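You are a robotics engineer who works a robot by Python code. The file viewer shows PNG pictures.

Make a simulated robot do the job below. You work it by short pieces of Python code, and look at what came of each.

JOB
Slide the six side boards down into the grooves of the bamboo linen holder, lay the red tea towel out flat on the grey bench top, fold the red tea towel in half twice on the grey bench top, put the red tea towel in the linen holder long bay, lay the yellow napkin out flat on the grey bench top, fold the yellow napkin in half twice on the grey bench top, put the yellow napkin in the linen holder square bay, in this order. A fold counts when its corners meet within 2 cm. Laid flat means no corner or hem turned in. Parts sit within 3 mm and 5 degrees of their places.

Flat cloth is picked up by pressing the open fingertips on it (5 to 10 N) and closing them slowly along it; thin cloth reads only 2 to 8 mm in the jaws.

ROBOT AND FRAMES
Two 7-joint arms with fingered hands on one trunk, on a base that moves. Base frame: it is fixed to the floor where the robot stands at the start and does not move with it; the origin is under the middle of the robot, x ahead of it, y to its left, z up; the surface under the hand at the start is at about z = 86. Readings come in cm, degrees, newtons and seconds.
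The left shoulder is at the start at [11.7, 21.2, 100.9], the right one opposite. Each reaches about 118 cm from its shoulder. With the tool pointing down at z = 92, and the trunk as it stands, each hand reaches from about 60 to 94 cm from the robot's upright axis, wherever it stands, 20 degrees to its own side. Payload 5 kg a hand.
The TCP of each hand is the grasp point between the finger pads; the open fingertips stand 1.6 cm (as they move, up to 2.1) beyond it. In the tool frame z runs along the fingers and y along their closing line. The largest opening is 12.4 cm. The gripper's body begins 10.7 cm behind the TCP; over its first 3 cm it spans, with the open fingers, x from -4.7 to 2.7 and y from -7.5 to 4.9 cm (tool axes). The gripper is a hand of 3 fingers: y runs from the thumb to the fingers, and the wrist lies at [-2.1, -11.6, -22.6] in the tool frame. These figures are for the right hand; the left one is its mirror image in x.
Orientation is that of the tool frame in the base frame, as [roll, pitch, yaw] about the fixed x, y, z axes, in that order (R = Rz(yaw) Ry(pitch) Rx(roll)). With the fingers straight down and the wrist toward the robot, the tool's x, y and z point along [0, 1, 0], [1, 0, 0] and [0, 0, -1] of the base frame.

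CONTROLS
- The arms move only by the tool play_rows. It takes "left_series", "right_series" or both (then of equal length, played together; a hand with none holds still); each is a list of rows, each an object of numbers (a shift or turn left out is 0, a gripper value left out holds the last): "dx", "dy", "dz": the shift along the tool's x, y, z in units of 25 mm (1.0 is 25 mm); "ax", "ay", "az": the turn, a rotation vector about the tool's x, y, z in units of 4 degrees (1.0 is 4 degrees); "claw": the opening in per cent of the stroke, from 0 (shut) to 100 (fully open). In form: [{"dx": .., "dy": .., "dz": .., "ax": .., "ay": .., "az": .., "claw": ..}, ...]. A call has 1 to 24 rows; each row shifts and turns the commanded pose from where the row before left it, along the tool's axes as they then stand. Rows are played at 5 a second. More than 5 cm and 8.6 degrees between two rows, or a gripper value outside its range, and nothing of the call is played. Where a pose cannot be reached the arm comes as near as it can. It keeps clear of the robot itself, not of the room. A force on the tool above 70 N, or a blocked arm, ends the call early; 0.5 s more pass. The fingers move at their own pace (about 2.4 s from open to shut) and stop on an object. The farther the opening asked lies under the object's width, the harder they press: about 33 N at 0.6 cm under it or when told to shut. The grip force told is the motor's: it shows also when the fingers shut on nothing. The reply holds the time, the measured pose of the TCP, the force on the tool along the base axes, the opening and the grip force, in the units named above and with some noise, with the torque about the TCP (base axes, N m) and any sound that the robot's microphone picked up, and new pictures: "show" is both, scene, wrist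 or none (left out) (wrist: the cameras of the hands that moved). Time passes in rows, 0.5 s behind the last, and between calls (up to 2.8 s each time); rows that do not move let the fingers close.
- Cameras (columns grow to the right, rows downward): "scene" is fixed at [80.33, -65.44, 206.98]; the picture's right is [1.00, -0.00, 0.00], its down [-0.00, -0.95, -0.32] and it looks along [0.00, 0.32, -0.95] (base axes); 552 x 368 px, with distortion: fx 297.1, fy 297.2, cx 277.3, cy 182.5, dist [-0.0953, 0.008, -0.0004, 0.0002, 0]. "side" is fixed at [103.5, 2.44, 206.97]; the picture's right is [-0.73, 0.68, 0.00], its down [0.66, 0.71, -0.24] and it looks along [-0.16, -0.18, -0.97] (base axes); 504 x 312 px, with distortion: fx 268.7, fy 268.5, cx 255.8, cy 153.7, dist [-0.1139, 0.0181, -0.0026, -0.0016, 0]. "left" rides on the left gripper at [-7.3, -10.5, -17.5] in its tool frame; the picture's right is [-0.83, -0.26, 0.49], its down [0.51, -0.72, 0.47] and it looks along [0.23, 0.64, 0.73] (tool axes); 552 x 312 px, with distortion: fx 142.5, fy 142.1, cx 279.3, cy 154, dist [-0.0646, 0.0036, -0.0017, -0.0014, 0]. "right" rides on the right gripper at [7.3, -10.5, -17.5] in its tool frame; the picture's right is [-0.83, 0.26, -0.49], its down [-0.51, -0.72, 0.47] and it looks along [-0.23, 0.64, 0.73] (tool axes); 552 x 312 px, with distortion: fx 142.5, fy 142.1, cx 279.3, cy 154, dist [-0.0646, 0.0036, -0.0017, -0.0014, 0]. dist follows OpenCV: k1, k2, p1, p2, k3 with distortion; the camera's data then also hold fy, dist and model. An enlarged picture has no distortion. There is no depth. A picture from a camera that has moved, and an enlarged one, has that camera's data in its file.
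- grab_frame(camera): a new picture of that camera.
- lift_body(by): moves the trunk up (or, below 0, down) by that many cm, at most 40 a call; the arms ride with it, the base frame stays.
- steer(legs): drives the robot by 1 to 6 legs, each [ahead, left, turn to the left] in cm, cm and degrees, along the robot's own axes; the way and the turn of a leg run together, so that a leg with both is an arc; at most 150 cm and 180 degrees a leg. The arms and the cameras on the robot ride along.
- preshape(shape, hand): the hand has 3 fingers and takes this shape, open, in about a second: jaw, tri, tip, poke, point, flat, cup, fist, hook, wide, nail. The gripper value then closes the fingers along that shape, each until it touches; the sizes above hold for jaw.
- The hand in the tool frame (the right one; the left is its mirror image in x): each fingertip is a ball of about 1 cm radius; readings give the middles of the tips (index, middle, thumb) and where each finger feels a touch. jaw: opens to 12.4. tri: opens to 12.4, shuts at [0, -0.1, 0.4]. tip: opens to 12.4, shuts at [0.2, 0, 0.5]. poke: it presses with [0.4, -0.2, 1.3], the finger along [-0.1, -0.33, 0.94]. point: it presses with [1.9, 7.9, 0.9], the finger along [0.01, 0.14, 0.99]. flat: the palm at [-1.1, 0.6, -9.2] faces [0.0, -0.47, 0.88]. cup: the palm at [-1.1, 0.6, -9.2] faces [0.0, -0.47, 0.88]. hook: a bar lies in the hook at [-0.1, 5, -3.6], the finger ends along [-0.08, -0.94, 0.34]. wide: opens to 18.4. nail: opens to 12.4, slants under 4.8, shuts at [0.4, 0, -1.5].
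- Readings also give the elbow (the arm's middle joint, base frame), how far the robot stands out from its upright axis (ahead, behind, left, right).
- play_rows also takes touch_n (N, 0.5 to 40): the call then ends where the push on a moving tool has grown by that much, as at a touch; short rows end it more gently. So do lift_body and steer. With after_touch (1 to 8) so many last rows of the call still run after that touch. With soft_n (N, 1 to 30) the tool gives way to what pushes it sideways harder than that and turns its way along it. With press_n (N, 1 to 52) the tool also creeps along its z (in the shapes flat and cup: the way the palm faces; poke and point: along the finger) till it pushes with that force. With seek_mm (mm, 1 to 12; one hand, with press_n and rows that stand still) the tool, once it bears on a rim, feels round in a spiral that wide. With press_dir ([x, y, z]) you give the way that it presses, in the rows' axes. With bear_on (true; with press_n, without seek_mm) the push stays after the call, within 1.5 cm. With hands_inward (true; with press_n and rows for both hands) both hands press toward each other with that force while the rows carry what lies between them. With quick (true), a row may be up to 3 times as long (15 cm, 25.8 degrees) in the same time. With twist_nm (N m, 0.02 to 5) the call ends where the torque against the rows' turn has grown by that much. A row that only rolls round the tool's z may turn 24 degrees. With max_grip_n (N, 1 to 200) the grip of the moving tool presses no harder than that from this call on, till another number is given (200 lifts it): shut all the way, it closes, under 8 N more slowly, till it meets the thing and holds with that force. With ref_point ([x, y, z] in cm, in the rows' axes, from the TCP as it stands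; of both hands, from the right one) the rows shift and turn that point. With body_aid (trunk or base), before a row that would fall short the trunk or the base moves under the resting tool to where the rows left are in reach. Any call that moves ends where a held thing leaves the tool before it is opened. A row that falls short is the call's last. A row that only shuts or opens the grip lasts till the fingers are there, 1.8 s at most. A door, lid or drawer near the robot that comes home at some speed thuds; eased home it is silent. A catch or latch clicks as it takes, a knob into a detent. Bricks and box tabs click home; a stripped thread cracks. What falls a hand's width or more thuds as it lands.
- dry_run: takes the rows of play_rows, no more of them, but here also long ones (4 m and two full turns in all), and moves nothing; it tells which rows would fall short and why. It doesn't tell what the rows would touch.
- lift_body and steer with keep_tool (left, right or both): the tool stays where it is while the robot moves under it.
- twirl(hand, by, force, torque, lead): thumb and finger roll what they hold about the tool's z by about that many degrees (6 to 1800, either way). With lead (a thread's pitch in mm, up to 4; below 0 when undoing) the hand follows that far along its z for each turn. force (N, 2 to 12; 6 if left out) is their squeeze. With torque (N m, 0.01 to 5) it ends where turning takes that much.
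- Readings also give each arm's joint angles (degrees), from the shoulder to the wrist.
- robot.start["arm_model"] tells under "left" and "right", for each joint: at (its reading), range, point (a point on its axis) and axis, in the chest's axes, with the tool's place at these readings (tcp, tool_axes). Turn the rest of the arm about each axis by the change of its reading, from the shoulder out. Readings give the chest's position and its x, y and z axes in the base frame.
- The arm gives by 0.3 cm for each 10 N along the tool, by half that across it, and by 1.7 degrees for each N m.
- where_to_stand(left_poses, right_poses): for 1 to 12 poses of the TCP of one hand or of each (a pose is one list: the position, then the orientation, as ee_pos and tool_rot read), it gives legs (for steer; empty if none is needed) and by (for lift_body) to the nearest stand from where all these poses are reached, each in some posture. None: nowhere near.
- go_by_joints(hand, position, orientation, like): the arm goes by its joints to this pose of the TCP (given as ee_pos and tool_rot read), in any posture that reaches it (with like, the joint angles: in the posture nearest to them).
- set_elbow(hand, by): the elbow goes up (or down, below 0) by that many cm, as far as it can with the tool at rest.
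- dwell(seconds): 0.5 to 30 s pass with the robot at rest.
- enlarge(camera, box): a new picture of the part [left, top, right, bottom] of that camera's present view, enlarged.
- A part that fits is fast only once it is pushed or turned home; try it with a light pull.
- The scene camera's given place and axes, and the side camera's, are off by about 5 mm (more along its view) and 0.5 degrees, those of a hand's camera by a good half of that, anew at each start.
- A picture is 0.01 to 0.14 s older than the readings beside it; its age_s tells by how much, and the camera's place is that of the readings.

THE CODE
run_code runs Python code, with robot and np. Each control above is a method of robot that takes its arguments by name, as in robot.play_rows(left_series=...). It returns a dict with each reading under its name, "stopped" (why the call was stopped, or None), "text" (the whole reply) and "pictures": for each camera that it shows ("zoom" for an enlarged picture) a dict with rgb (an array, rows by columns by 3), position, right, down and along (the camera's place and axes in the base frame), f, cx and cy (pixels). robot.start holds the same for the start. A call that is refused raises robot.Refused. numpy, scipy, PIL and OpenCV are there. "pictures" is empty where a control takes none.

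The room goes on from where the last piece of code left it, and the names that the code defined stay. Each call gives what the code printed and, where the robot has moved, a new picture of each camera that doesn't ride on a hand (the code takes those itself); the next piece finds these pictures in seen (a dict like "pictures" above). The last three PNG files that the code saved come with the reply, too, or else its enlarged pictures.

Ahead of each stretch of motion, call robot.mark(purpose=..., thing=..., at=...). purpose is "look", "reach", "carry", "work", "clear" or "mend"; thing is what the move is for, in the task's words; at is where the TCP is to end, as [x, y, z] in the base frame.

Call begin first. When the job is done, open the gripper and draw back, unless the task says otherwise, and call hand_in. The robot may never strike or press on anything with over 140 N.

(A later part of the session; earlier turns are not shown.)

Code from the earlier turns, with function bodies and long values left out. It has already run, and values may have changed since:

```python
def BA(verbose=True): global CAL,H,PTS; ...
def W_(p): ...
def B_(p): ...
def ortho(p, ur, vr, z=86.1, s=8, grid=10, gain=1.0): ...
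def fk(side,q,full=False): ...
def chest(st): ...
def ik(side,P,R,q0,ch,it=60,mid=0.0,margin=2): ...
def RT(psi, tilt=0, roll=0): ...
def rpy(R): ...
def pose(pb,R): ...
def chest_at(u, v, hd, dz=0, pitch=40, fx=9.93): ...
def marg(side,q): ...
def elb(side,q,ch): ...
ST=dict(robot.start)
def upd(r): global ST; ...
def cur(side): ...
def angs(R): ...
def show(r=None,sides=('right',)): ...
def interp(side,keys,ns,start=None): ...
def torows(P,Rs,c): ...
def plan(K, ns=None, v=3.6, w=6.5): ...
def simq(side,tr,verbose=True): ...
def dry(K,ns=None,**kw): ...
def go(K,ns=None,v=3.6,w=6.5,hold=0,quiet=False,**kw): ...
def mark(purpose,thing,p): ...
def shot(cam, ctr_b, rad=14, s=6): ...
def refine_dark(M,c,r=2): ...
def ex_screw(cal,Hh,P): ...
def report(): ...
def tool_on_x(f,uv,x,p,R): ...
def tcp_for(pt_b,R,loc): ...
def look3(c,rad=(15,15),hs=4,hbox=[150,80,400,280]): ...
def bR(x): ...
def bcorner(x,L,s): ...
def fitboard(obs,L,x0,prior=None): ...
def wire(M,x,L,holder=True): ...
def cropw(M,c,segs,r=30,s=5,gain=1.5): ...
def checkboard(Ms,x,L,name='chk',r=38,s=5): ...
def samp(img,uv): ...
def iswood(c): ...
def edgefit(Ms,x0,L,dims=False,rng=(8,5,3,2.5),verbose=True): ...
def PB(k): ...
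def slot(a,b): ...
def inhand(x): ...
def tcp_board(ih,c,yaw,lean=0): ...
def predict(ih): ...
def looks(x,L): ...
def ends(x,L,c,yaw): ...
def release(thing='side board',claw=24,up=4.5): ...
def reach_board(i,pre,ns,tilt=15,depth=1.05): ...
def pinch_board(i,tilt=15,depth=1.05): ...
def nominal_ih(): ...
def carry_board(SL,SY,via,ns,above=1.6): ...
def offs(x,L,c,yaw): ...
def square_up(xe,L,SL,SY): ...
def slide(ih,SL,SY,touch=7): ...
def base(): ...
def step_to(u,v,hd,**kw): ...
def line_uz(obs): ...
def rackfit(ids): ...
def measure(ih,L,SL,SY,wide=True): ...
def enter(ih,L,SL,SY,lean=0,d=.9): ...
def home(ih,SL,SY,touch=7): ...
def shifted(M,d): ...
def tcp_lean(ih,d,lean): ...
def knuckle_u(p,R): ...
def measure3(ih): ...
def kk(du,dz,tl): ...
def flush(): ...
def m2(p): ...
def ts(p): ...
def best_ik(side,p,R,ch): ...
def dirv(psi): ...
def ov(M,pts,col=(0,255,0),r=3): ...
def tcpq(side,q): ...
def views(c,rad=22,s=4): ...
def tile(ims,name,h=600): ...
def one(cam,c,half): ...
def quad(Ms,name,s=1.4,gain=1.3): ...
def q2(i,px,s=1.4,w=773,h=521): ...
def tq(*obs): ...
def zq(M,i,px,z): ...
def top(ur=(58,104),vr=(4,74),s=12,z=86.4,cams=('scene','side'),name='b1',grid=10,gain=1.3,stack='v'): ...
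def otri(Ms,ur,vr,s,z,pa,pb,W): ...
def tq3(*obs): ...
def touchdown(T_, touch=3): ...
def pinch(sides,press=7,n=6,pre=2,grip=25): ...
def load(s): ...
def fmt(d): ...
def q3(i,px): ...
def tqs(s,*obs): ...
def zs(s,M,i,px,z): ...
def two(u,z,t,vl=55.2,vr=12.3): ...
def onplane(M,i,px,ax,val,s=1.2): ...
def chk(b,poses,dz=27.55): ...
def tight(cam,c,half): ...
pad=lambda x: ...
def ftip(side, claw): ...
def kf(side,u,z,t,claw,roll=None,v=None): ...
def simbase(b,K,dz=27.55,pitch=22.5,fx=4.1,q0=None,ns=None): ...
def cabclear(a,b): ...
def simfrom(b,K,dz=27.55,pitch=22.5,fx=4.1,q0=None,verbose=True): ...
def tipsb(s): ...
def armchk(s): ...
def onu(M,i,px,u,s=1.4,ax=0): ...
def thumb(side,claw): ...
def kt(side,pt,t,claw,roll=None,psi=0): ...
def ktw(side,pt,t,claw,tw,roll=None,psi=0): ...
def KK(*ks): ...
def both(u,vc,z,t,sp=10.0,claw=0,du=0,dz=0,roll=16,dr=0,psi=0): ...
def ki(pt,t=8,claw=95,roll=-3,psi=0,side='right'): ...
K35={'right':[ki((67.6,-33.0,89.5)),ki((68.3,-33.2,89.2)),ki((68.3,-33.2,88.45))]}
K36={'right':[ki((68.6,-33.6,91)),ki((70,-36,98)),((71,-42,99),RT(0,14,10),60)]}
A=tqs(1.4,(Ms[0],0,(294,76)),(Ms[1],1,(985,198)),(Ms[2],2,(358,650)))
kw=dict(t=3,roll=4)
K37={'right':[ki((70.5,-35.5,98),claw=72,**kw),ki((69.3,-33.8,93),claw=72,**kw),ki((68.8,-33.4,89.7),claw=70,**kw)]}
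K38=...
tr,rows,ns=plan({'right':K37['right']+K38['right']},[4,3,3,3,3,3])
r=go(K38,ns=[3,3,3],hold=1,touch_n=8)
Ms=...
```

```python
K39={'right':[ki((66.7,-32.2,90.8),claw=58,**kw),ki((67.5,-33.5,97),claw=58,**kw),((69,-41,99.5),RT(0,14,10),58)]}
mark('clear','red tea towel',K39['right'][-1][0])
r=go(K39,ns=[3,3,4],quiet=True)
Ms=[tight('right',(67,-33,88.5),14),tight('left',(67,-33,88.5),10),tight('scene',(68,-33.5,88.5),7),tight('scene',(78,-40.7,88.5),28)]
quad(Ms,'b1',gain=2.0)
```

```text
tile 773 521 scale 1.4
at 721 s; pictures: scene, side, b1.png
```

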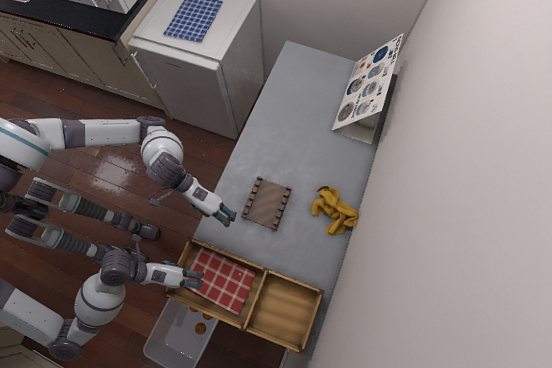

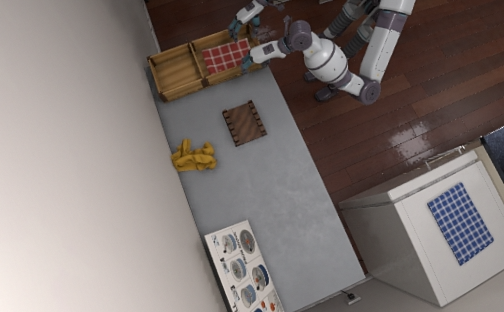

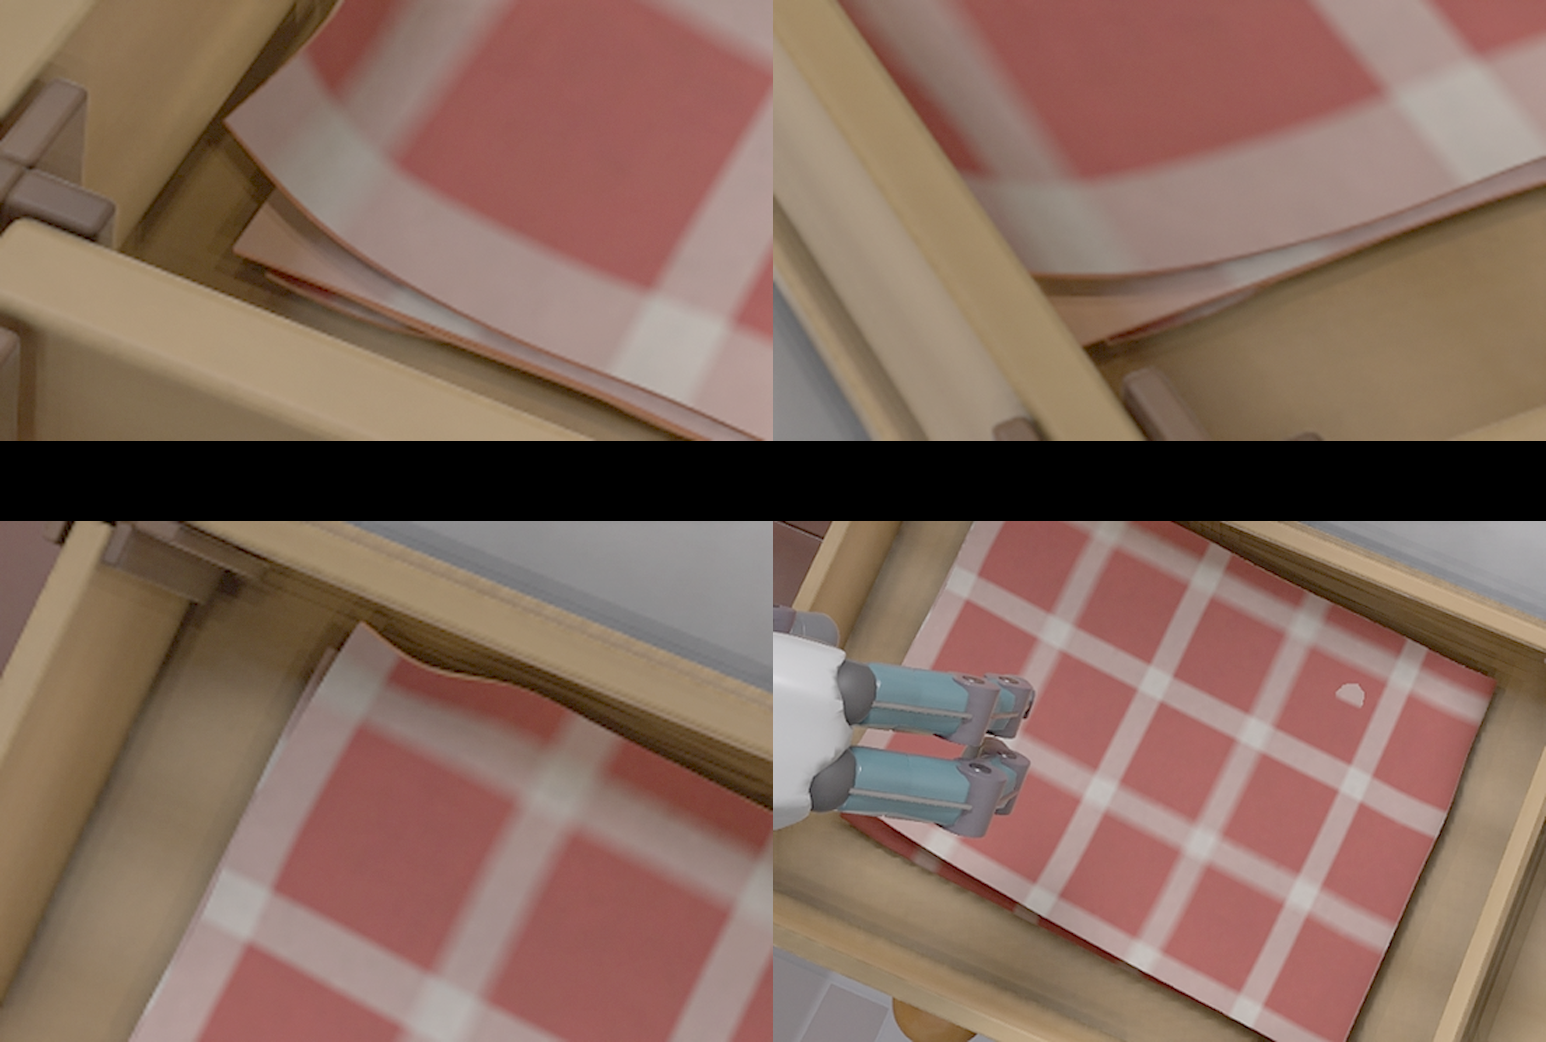

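```python
A=tqs(1.4,(Ms[0],0,(225,121)),(Ms[2],2,(362,622))); print('A',A)
B=tqs(1.4,(Ms[0],0,(234,249)),(Ms[2],2,(330,650))); print('B',B)
D=zs(1.4,Ms[0],0,(266,273),B[0][2]-.2); print('D',D, np.linalg.norm(A[0]-D),np.linalg.norm(A[0]-B[0]))
Ms2=[tight('right',(66.3,-32,87.8),6),tight('left',(66.3,-32,87.8),5)]
quad(Ms2,'b1',gain=2.2)
```

```text
A (array([ 66.92, -30.8 ,  89.01]), array([0.04, 0.04]))
B (array([ 66.19, -31.52,  87.7 ]), array([0.01, 0.01]))
D [ 66.16 -31.98  87.5 ] 2.0587917496365877 1.6630307214250457
tile 773 521 scale 1.4
at 721 s; pictures: b1.png
```

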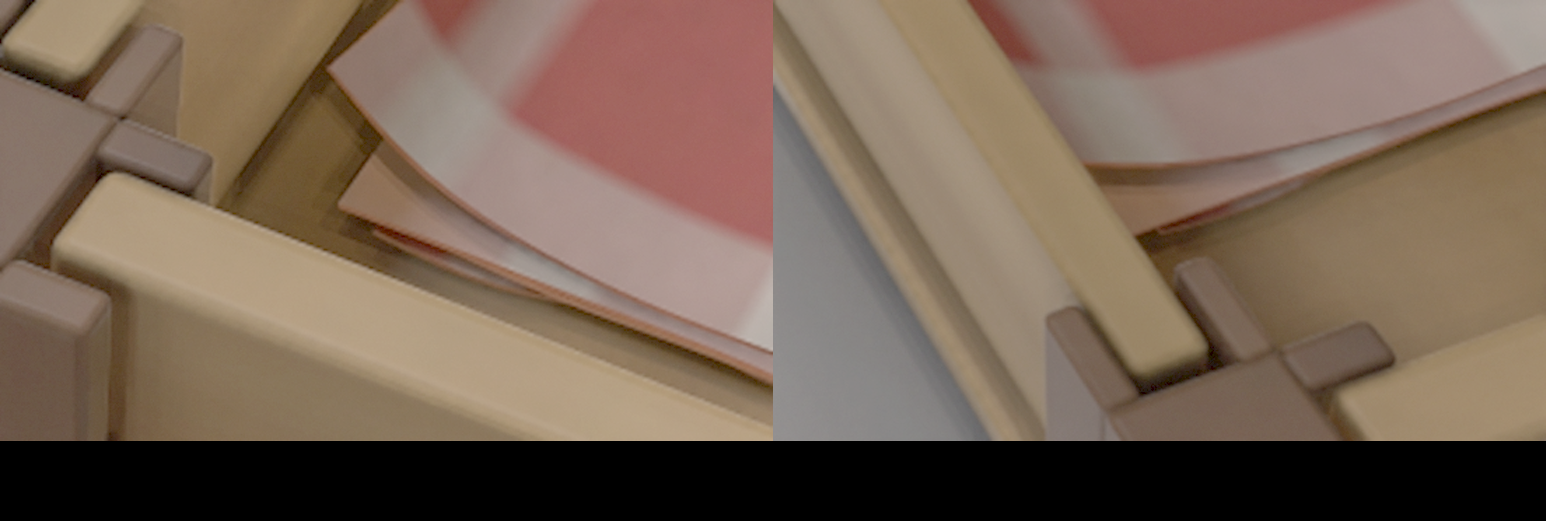

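```python
Rk=RT(0,0,2)
K40={'right':[((71,-37,96),RT(0,5,5),22),((71.6,-34.3,91.5),Rk,2),((71.6,-34.2,89.45),Rk,2)]}
K41={'right':[((70.9,-35.3,89.45),Rk,2)]}
mark('mend','red tea towel',K41['right'][-1][0])
r=go(K40,ns=[4,4,3],quiet=True); print(tipsb('right').round(2),B_(ST['right_force']).round(1))
r=go(K41,ns=[4],quiet=True); print(tipsb('right').round(2),B_(ST['right_force']).round(1))
Ms=[tight('right',(67,-33,88.5),14),tight('left',(67,-33,88.5),10),tight('scene',(68,-33.5,88.5),7),tight('scene',(78,-40.7,88.5),28)]
quad(Ms,'b1',gain=2.0)
```

```text
[[ 72.6  -33.44  88.94]
 [ 72.57 -35.97  88.81]
 [ 70.35 -34.38  89.1 ]] [ 0.4  0.1 -0.5]
[[ 72.03 -34.22  89.06]
 [ 72.   -36.75  88.95]
 [ 69.66 -35.16  89.12]] [-1.1  0.4  0.5]
tile 773 521 scale 1.4
at 725 s; pictures: scene, side, b1.png
```

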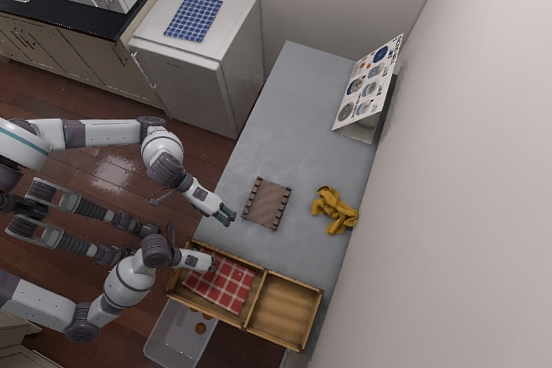

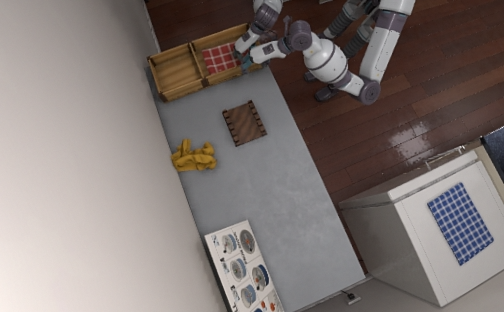

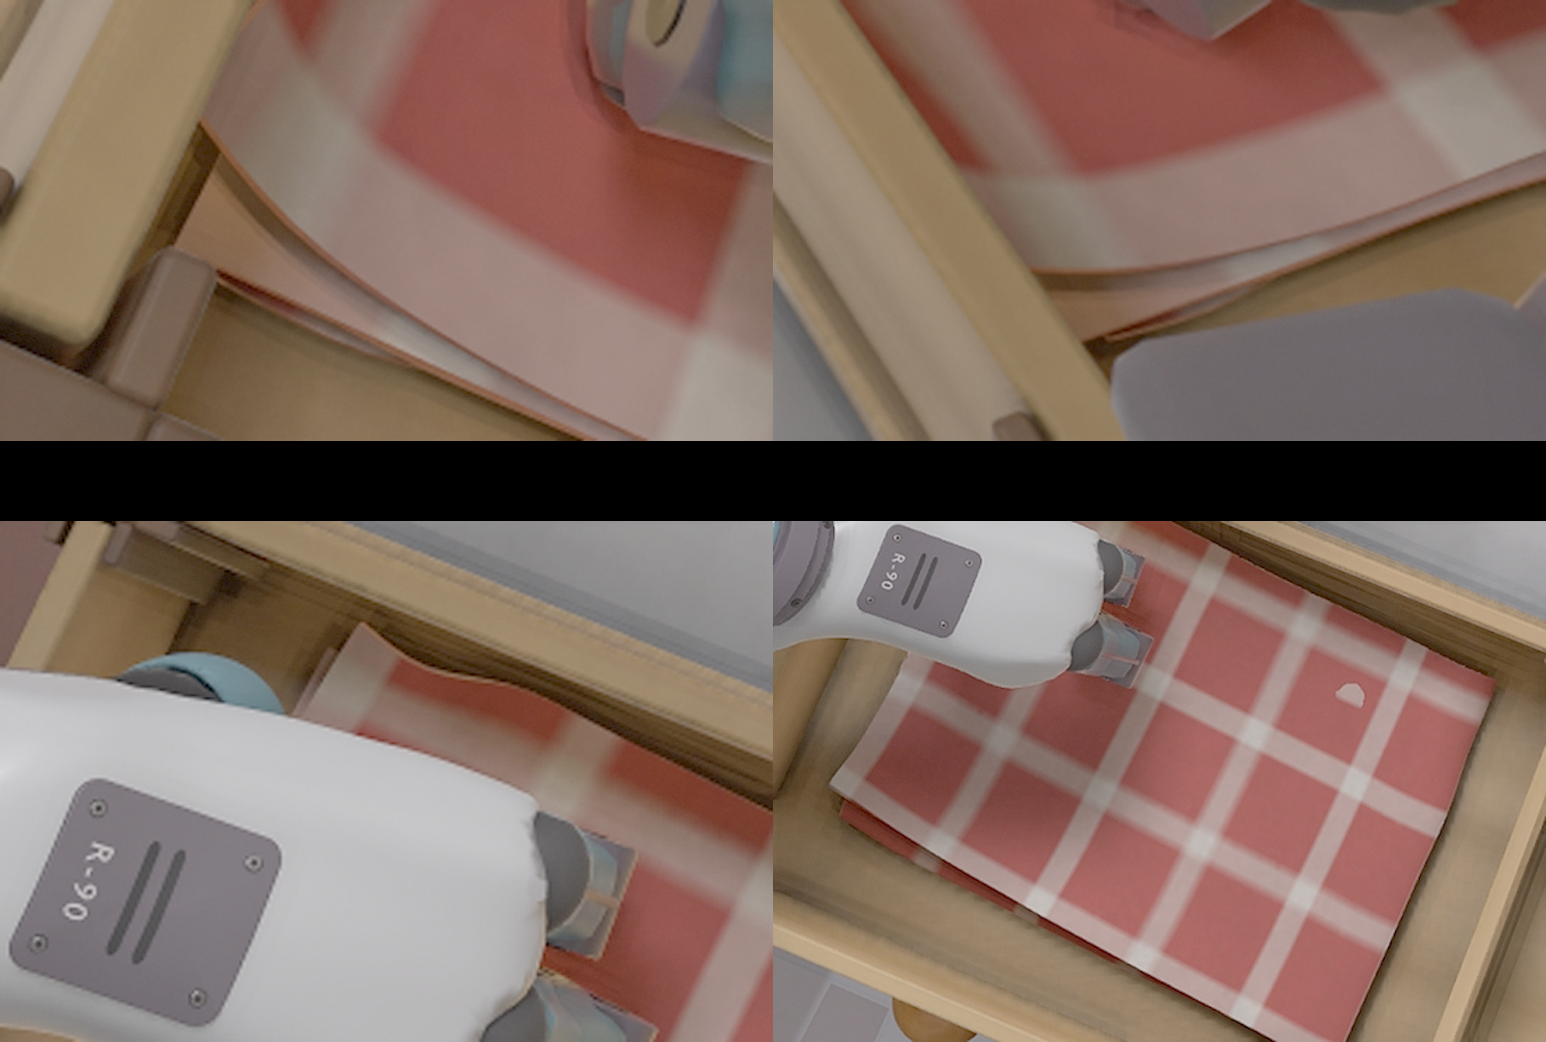

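```python
def step(side,d,n=3,**kw):
    R=cur(side)[1]; x=(W_(d)@R)/2.5/n
    return [dict(dx=float(x[0]),dy=float(x[1]),dz=float(x[2]))]*n
r=upd(robot.play_rows(right_series=step('right',(0,0,-0.2),1)+[{'dx':0.}]+step('right',(-0.55,-0.85,0),4)+[{'dx':0.}]*2))
print(tipsb('right').round(2),B_(ST['right_mean force']).round(2))
Ms=[tight('right',(67,-33,88.5),14),tight('left',(67,-33,88.5),10),tight('scene',(68,-33.5,88.5),7),tight('scene',(78,-40.7,88.5),28)]
quad(Ms,'b1',gain=2.0)
```

```text
[[ 71.47 -35.18  88.85]
 [ 71.45 -37.72  88.74]
 [ 69.1  -36.09  88.99]] [-0.19  0.05  0.4 ]
tile 773 521 scale 1.4
at 727 s; pictures: scene, side, b1.png
```

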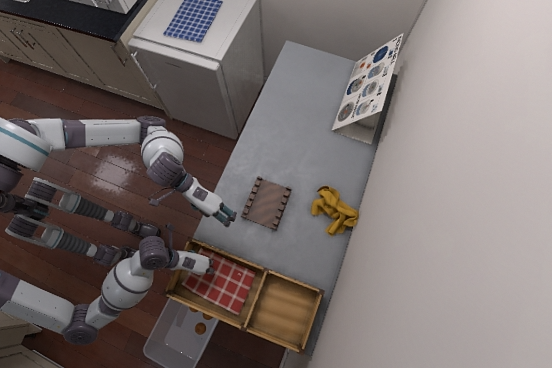

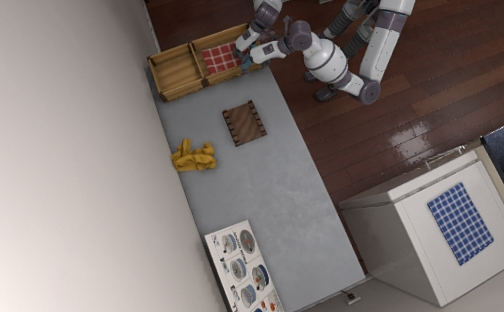

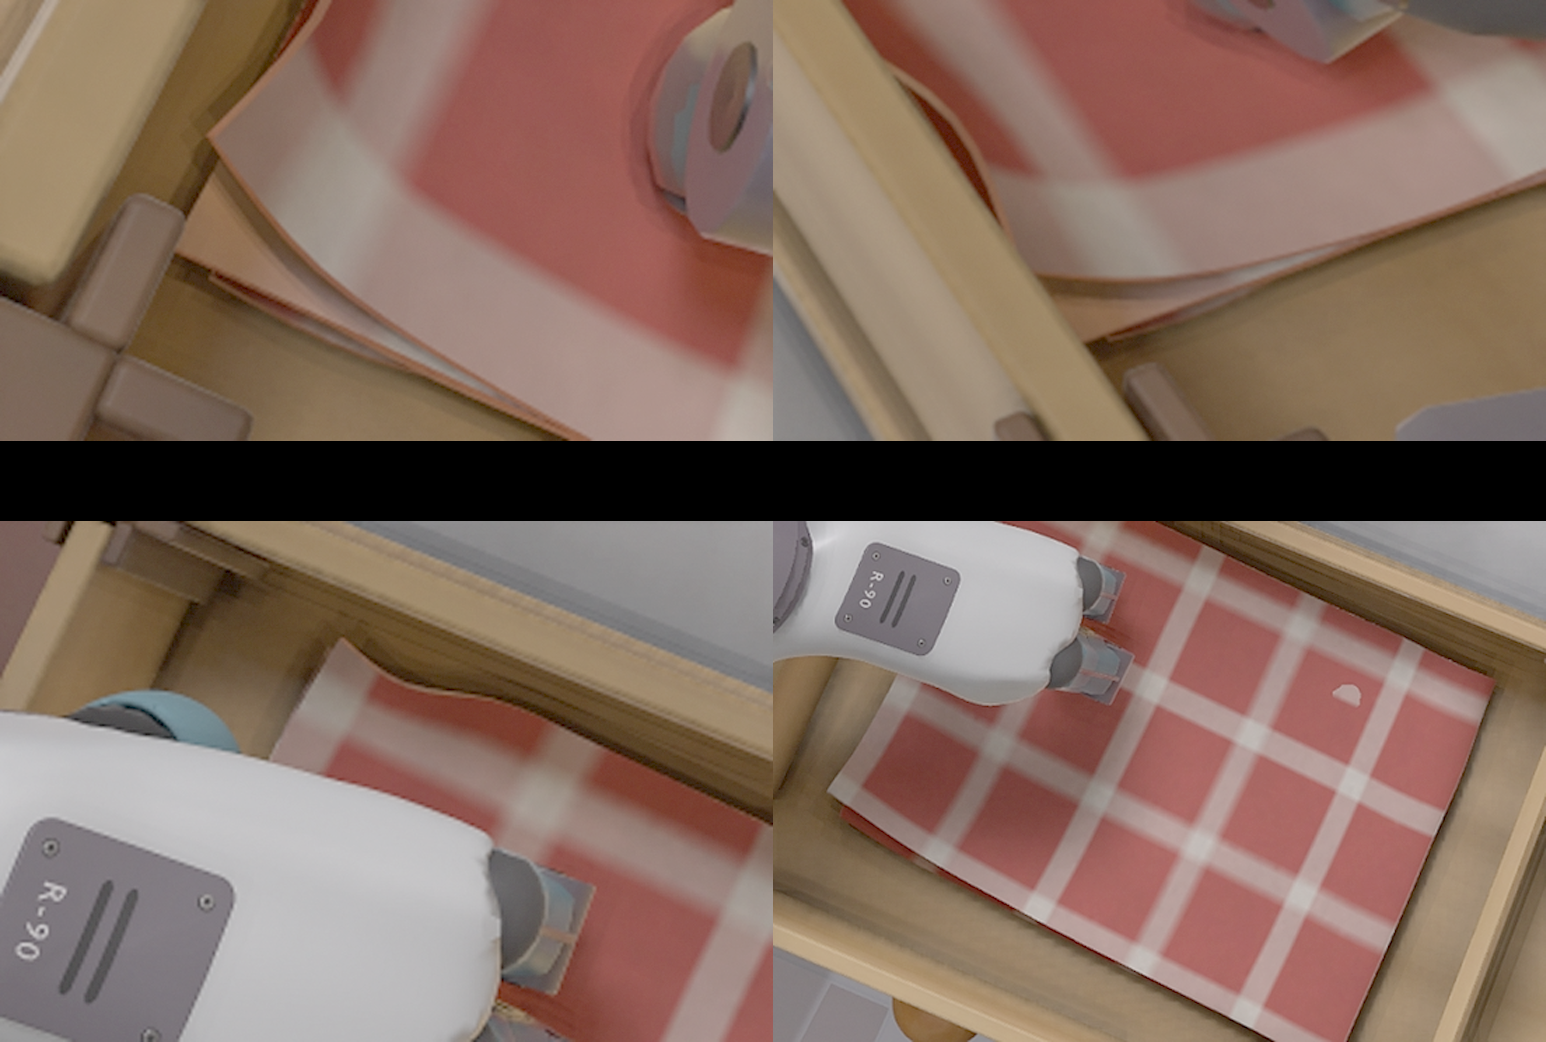

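```python
r=upd(robot.play_rows(right_series=step('right',(-0.45,-0.85,0),4)+[{'dx':0.}]+step('right',(0,0,1.2),2)))
K42={'right':[((70.5,-39,95),RT(0,5,6),20),((70,-42,100),RT(0,12,10),45)]}
mark('clear','red tea towel',K42['right'][-1][0])
r=go(K42,ns=[3,3],quiet=True)
Ms=[tight('right',(67,-33,88.5),14),tight('left',(67,-33,88.5),10),tight('scene',(68,-33.5,88.5),7),tight('scene',(78,-40.7,88.5),28)]
quad(Ms,'b1',gain=2.0)
```

```text
tile 773 521 scale 1.4
at 730 s; pictures: scene, side, b1.png
```

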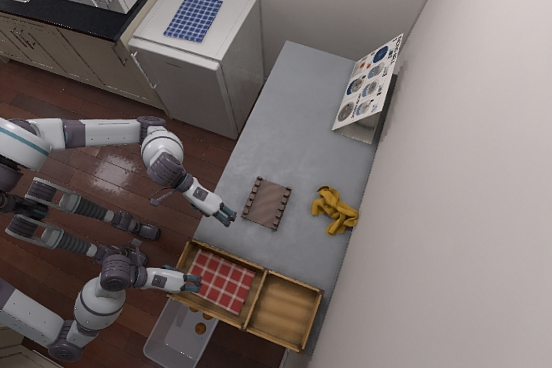

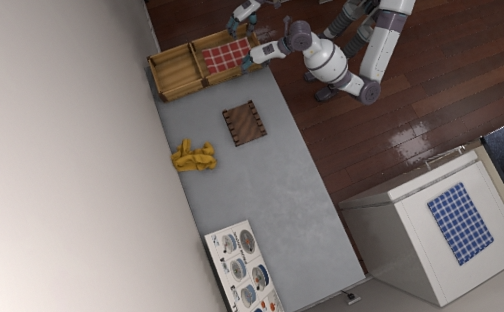

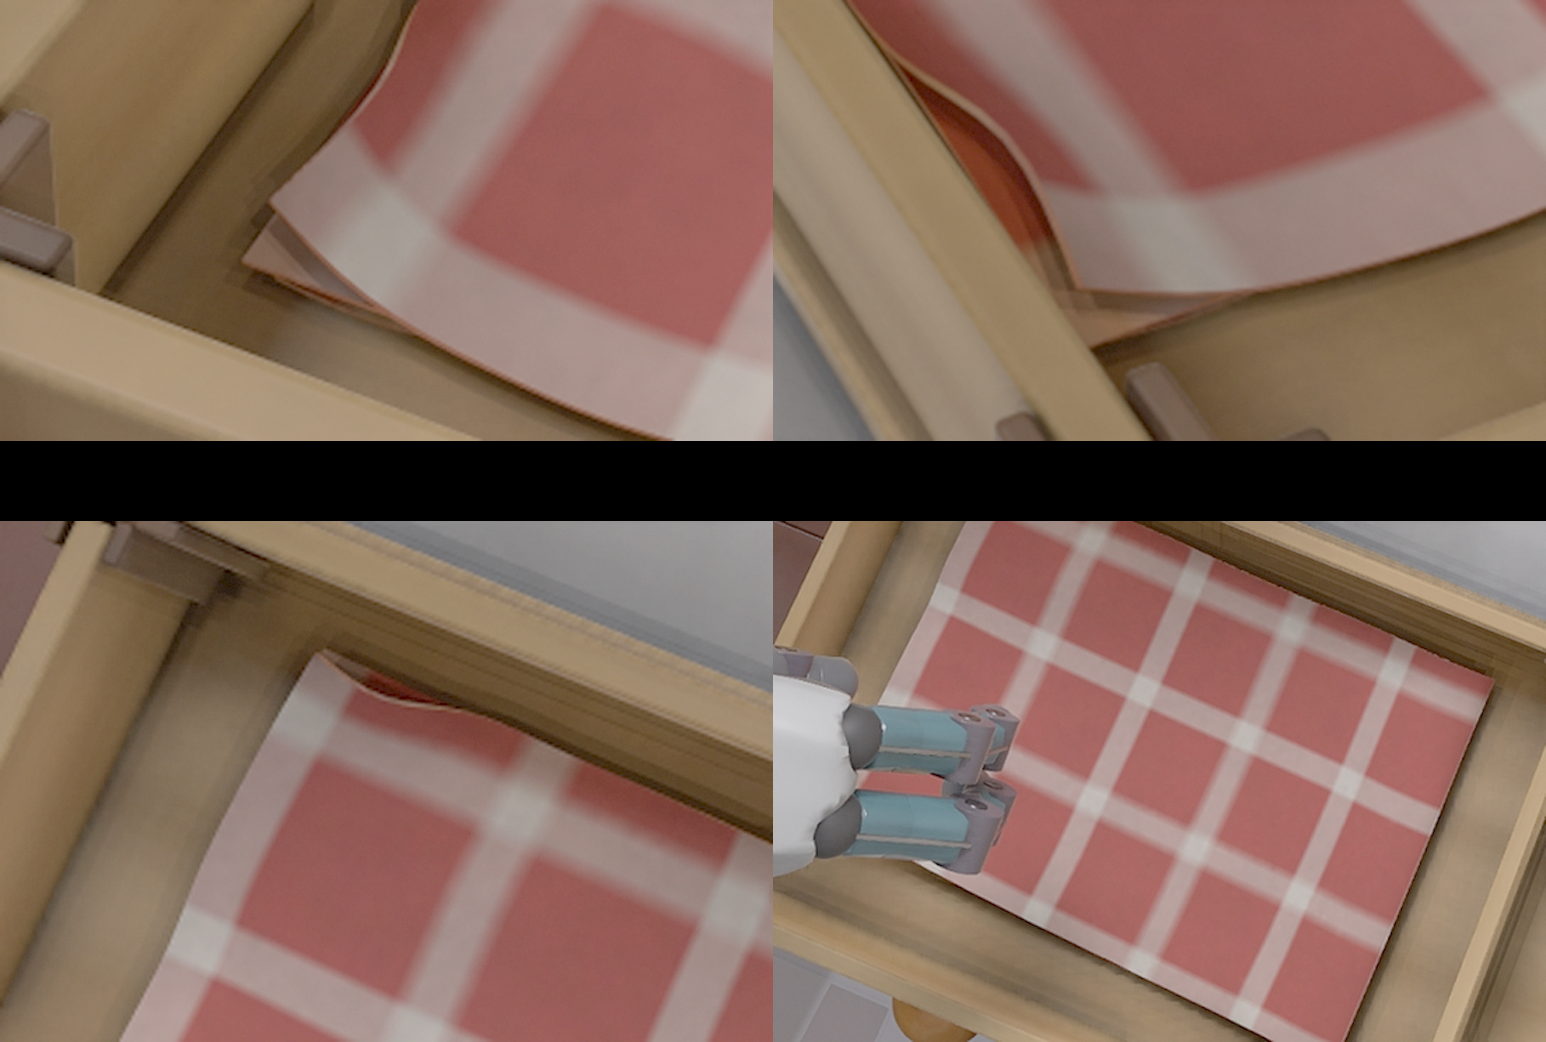

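```python
A=tqs(1.4,(Ms[0],0,(271,203)),(Ms[1],1,(1081,290)),(Ms[2],2,(322,652))); print('A',A)
B=zs(1.4,Ms[0],0,(243,263),87.7); D=zs(1.4,Ms[0],0,(276,282),87.5); print(B,D,np.linalg.norm(A[0]-D),np.linalg.norm(A[0]-B))
Mn=[tight('scene',(111,2,87.5),26),tight('side',(111,2,87.5),23),one('left',(111,2,87.5),24),one('right',(111,2,87.5),20)]
quad(Mn,'b1',gain=1.5)
Mt=top((96,124),(-12,16),s=28,z=87,stack='h',name='b2',grid=5)
```

```text
A (array([ 66.34, -31.76,  88.89]), array([0.04, 0.12, 0.16]))
[ 66.05 -31.66  87.7 ] [ 66.05 -32.08  87.5 ] 1.454077965863362 1.228290032554975
tile 773 521 scale 1.4
at 730 s; pictures: b1.png, b2.png
```

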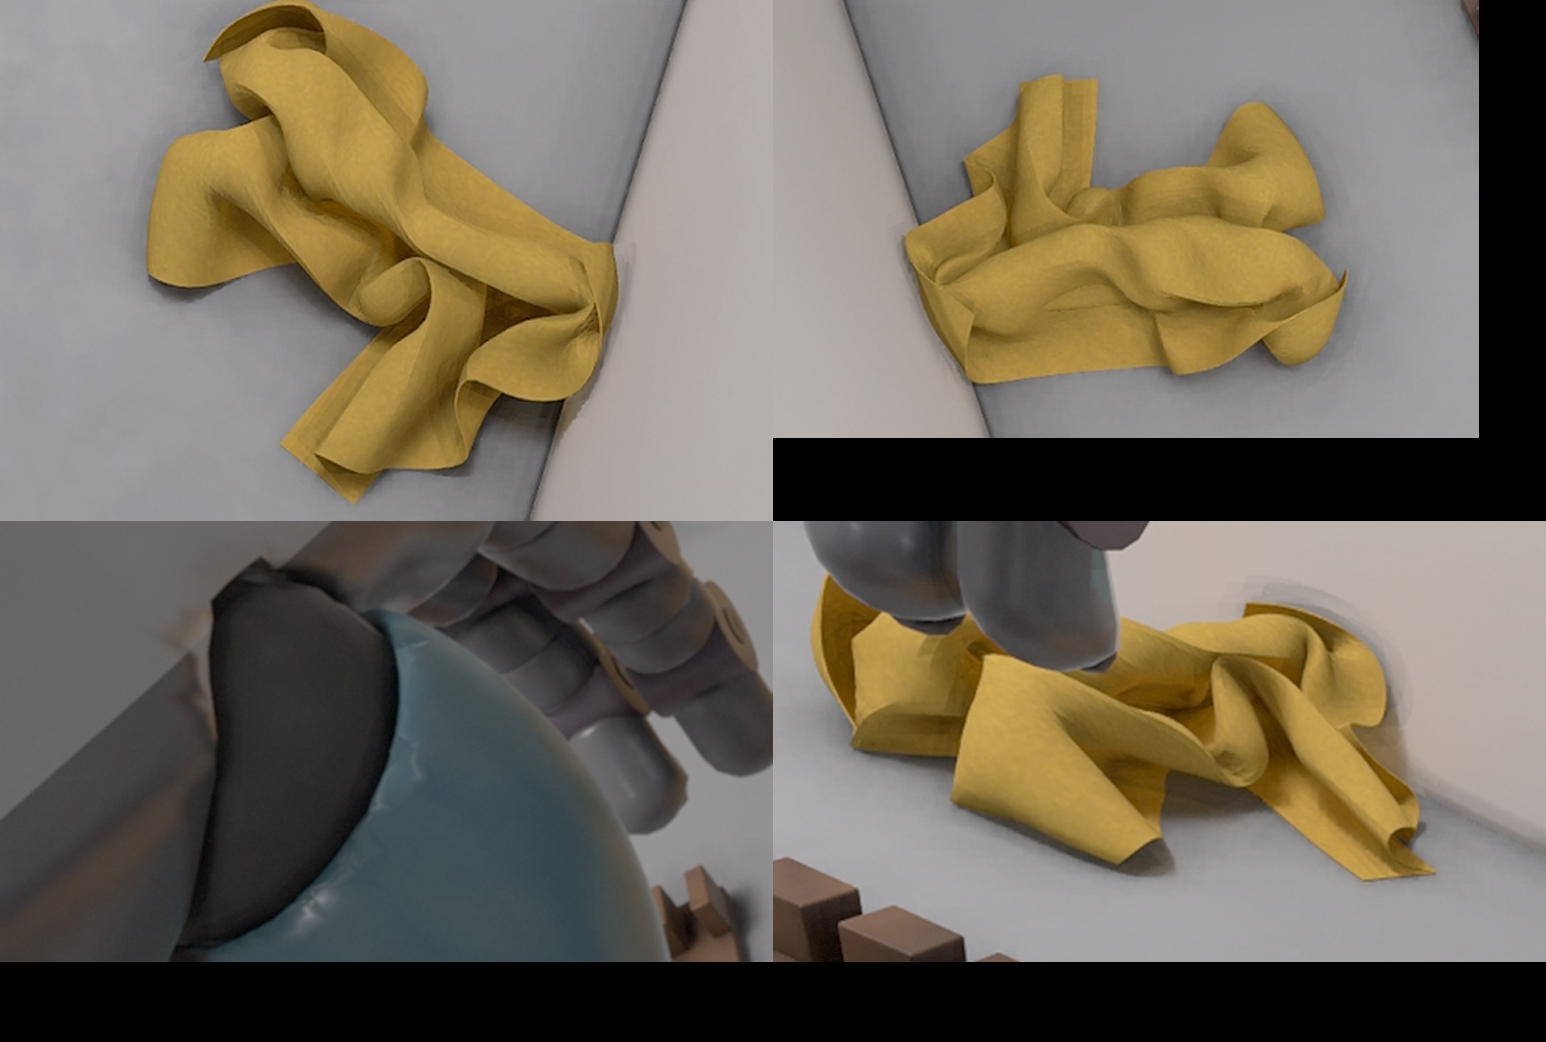

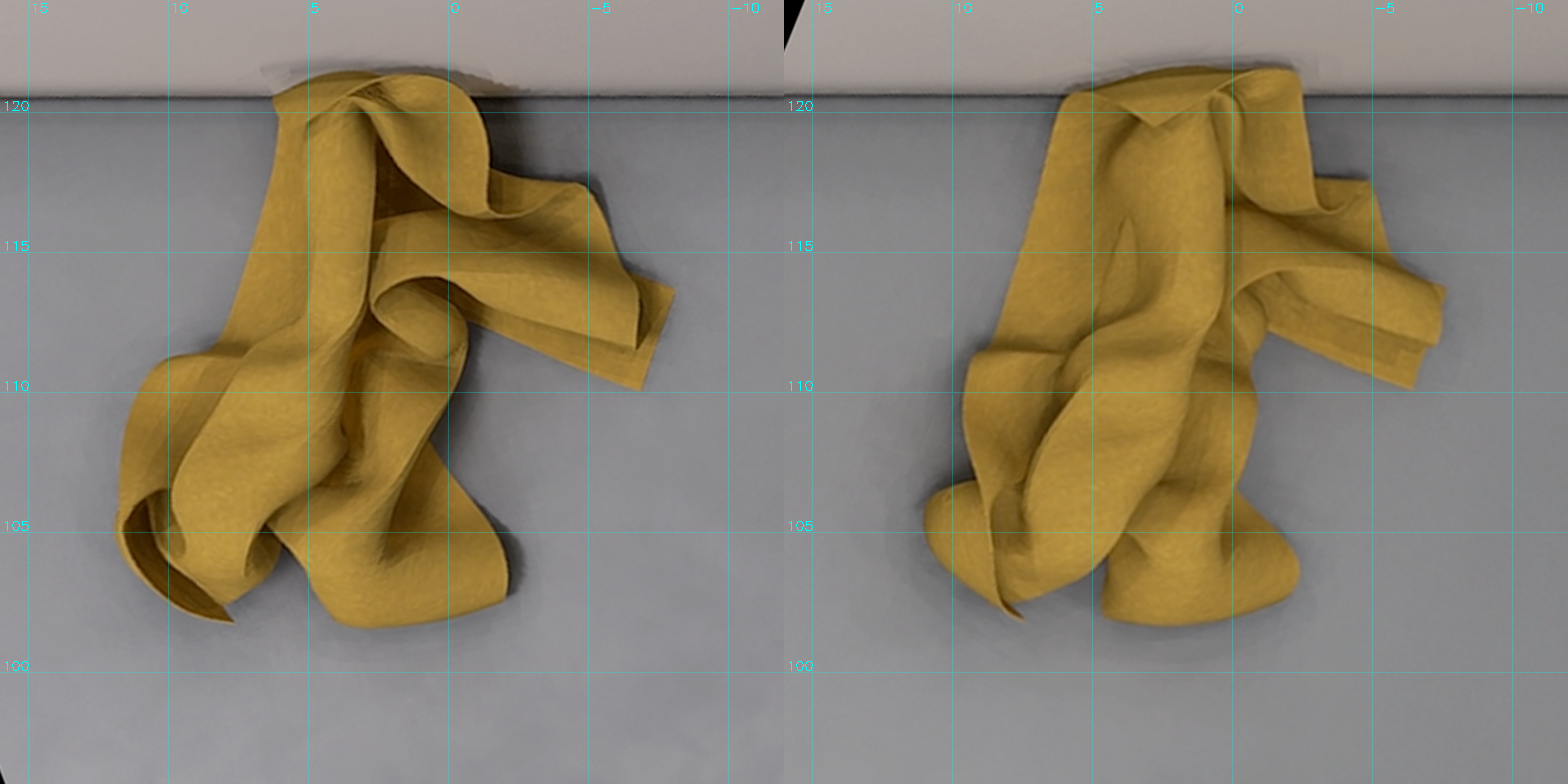

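```python
mark('reach','yellow napkin',(102,8,92))
r=step_to(12,-8,2); print(r['stopped']); show(None,('left','right'))
Mn=[tight('scene',(105,8,88),13),tight('side',(105,8,88),12),one('left',(108,4,87.5),34),one('right',(108,4,87.5),34)]
quad(Mn,'b1',gain=1.6)
```

```text
leg [13.  36.6 -0.1] base [12.14 -8.69  1.8 ]
None
left t 734.1 p [ 83.88  16.69 106.01] psi/tilt/roll [-0.21 12.37 -8.29] F [ 0.07 -0.19  0.2 ] T [-0.04  0.04 -0.01] w 6.33 gf 0.1
   tips [[-0.84, 4.07, 0.45], [1.57, 4.22, 0.5], [-0.01, -4.31, 0.42]] q [53.5, 36.1, -15.2, 120.7, 34.4, -86.2, 32.3] elbow [39.08 40.97 96.9 ]
right t 734.1 p [81.76 -5.39 99.9 ] psi/tilt/roll [-0.19 12.21 10.23] F [-0.29 -0.65  0.2 ] T [0.02 0.02 0.04] w 5.37 gf 0.0
   tips [[0.95, 3.73, 0.5], [-1.61, 3.71, 0.47], [0.01, -3.87, 0.43]] q [60.4, 22.6, -43.1, 121.0, 11.9, -91.9, 55.9] elbow [ 48.76 -44.58  95.15]
tile 773 521 scale 1.4
at 734 s; pictures: scene, side, b1.png
```

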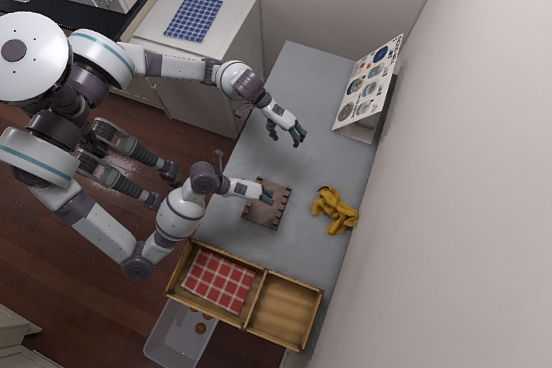

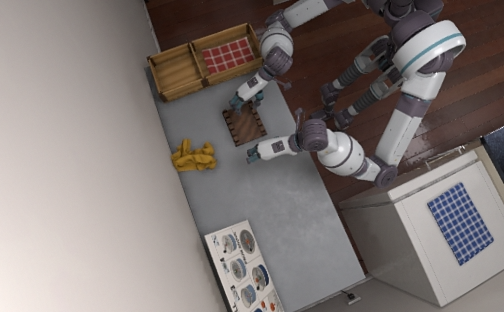

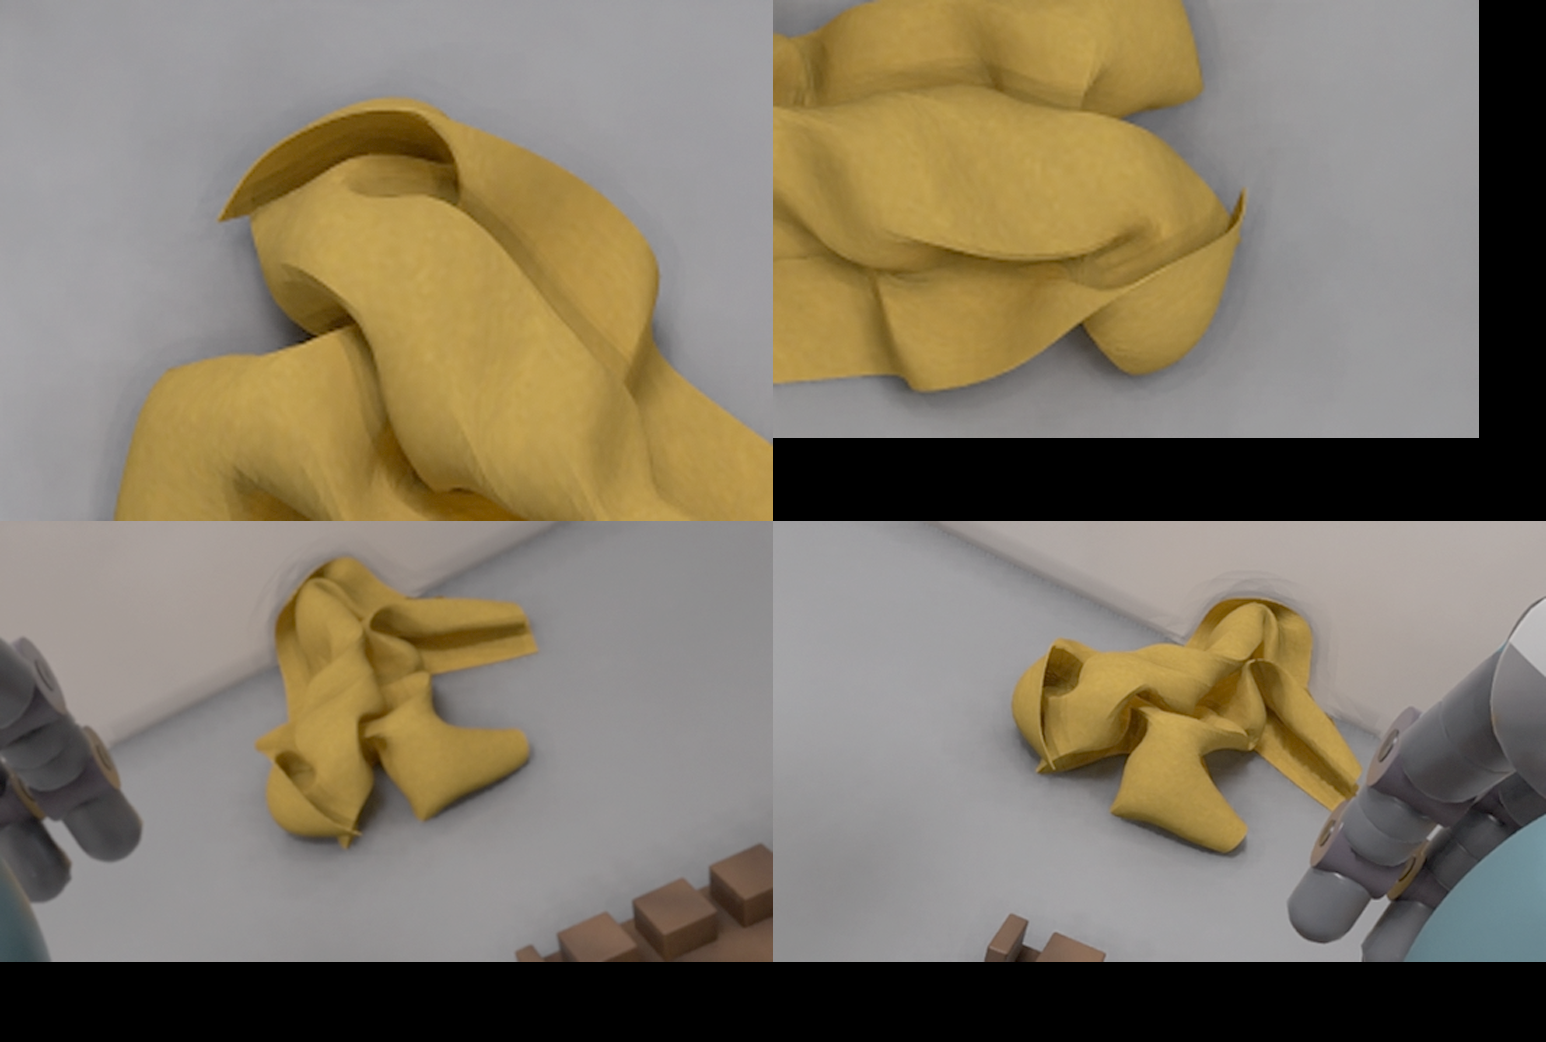

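```python
Mn2=[one('left',(104,8,88),14),one('right',(104,8,88),14),one('left',(116,0,88),16),one('right',(116,0,88),16)]
quad(Mn2,'b1',gain=1.6)
Mn3=[tight('scene',(116,-1,88),14),tight('side',(116,-1,88),13)]
quad(Mn3,'b2',gain=1.6)
```

```text
tile 773 521 scale 1.4
tile 773 521 scale 1.4
at 734 s; pictures: b1.png, b2.png
```

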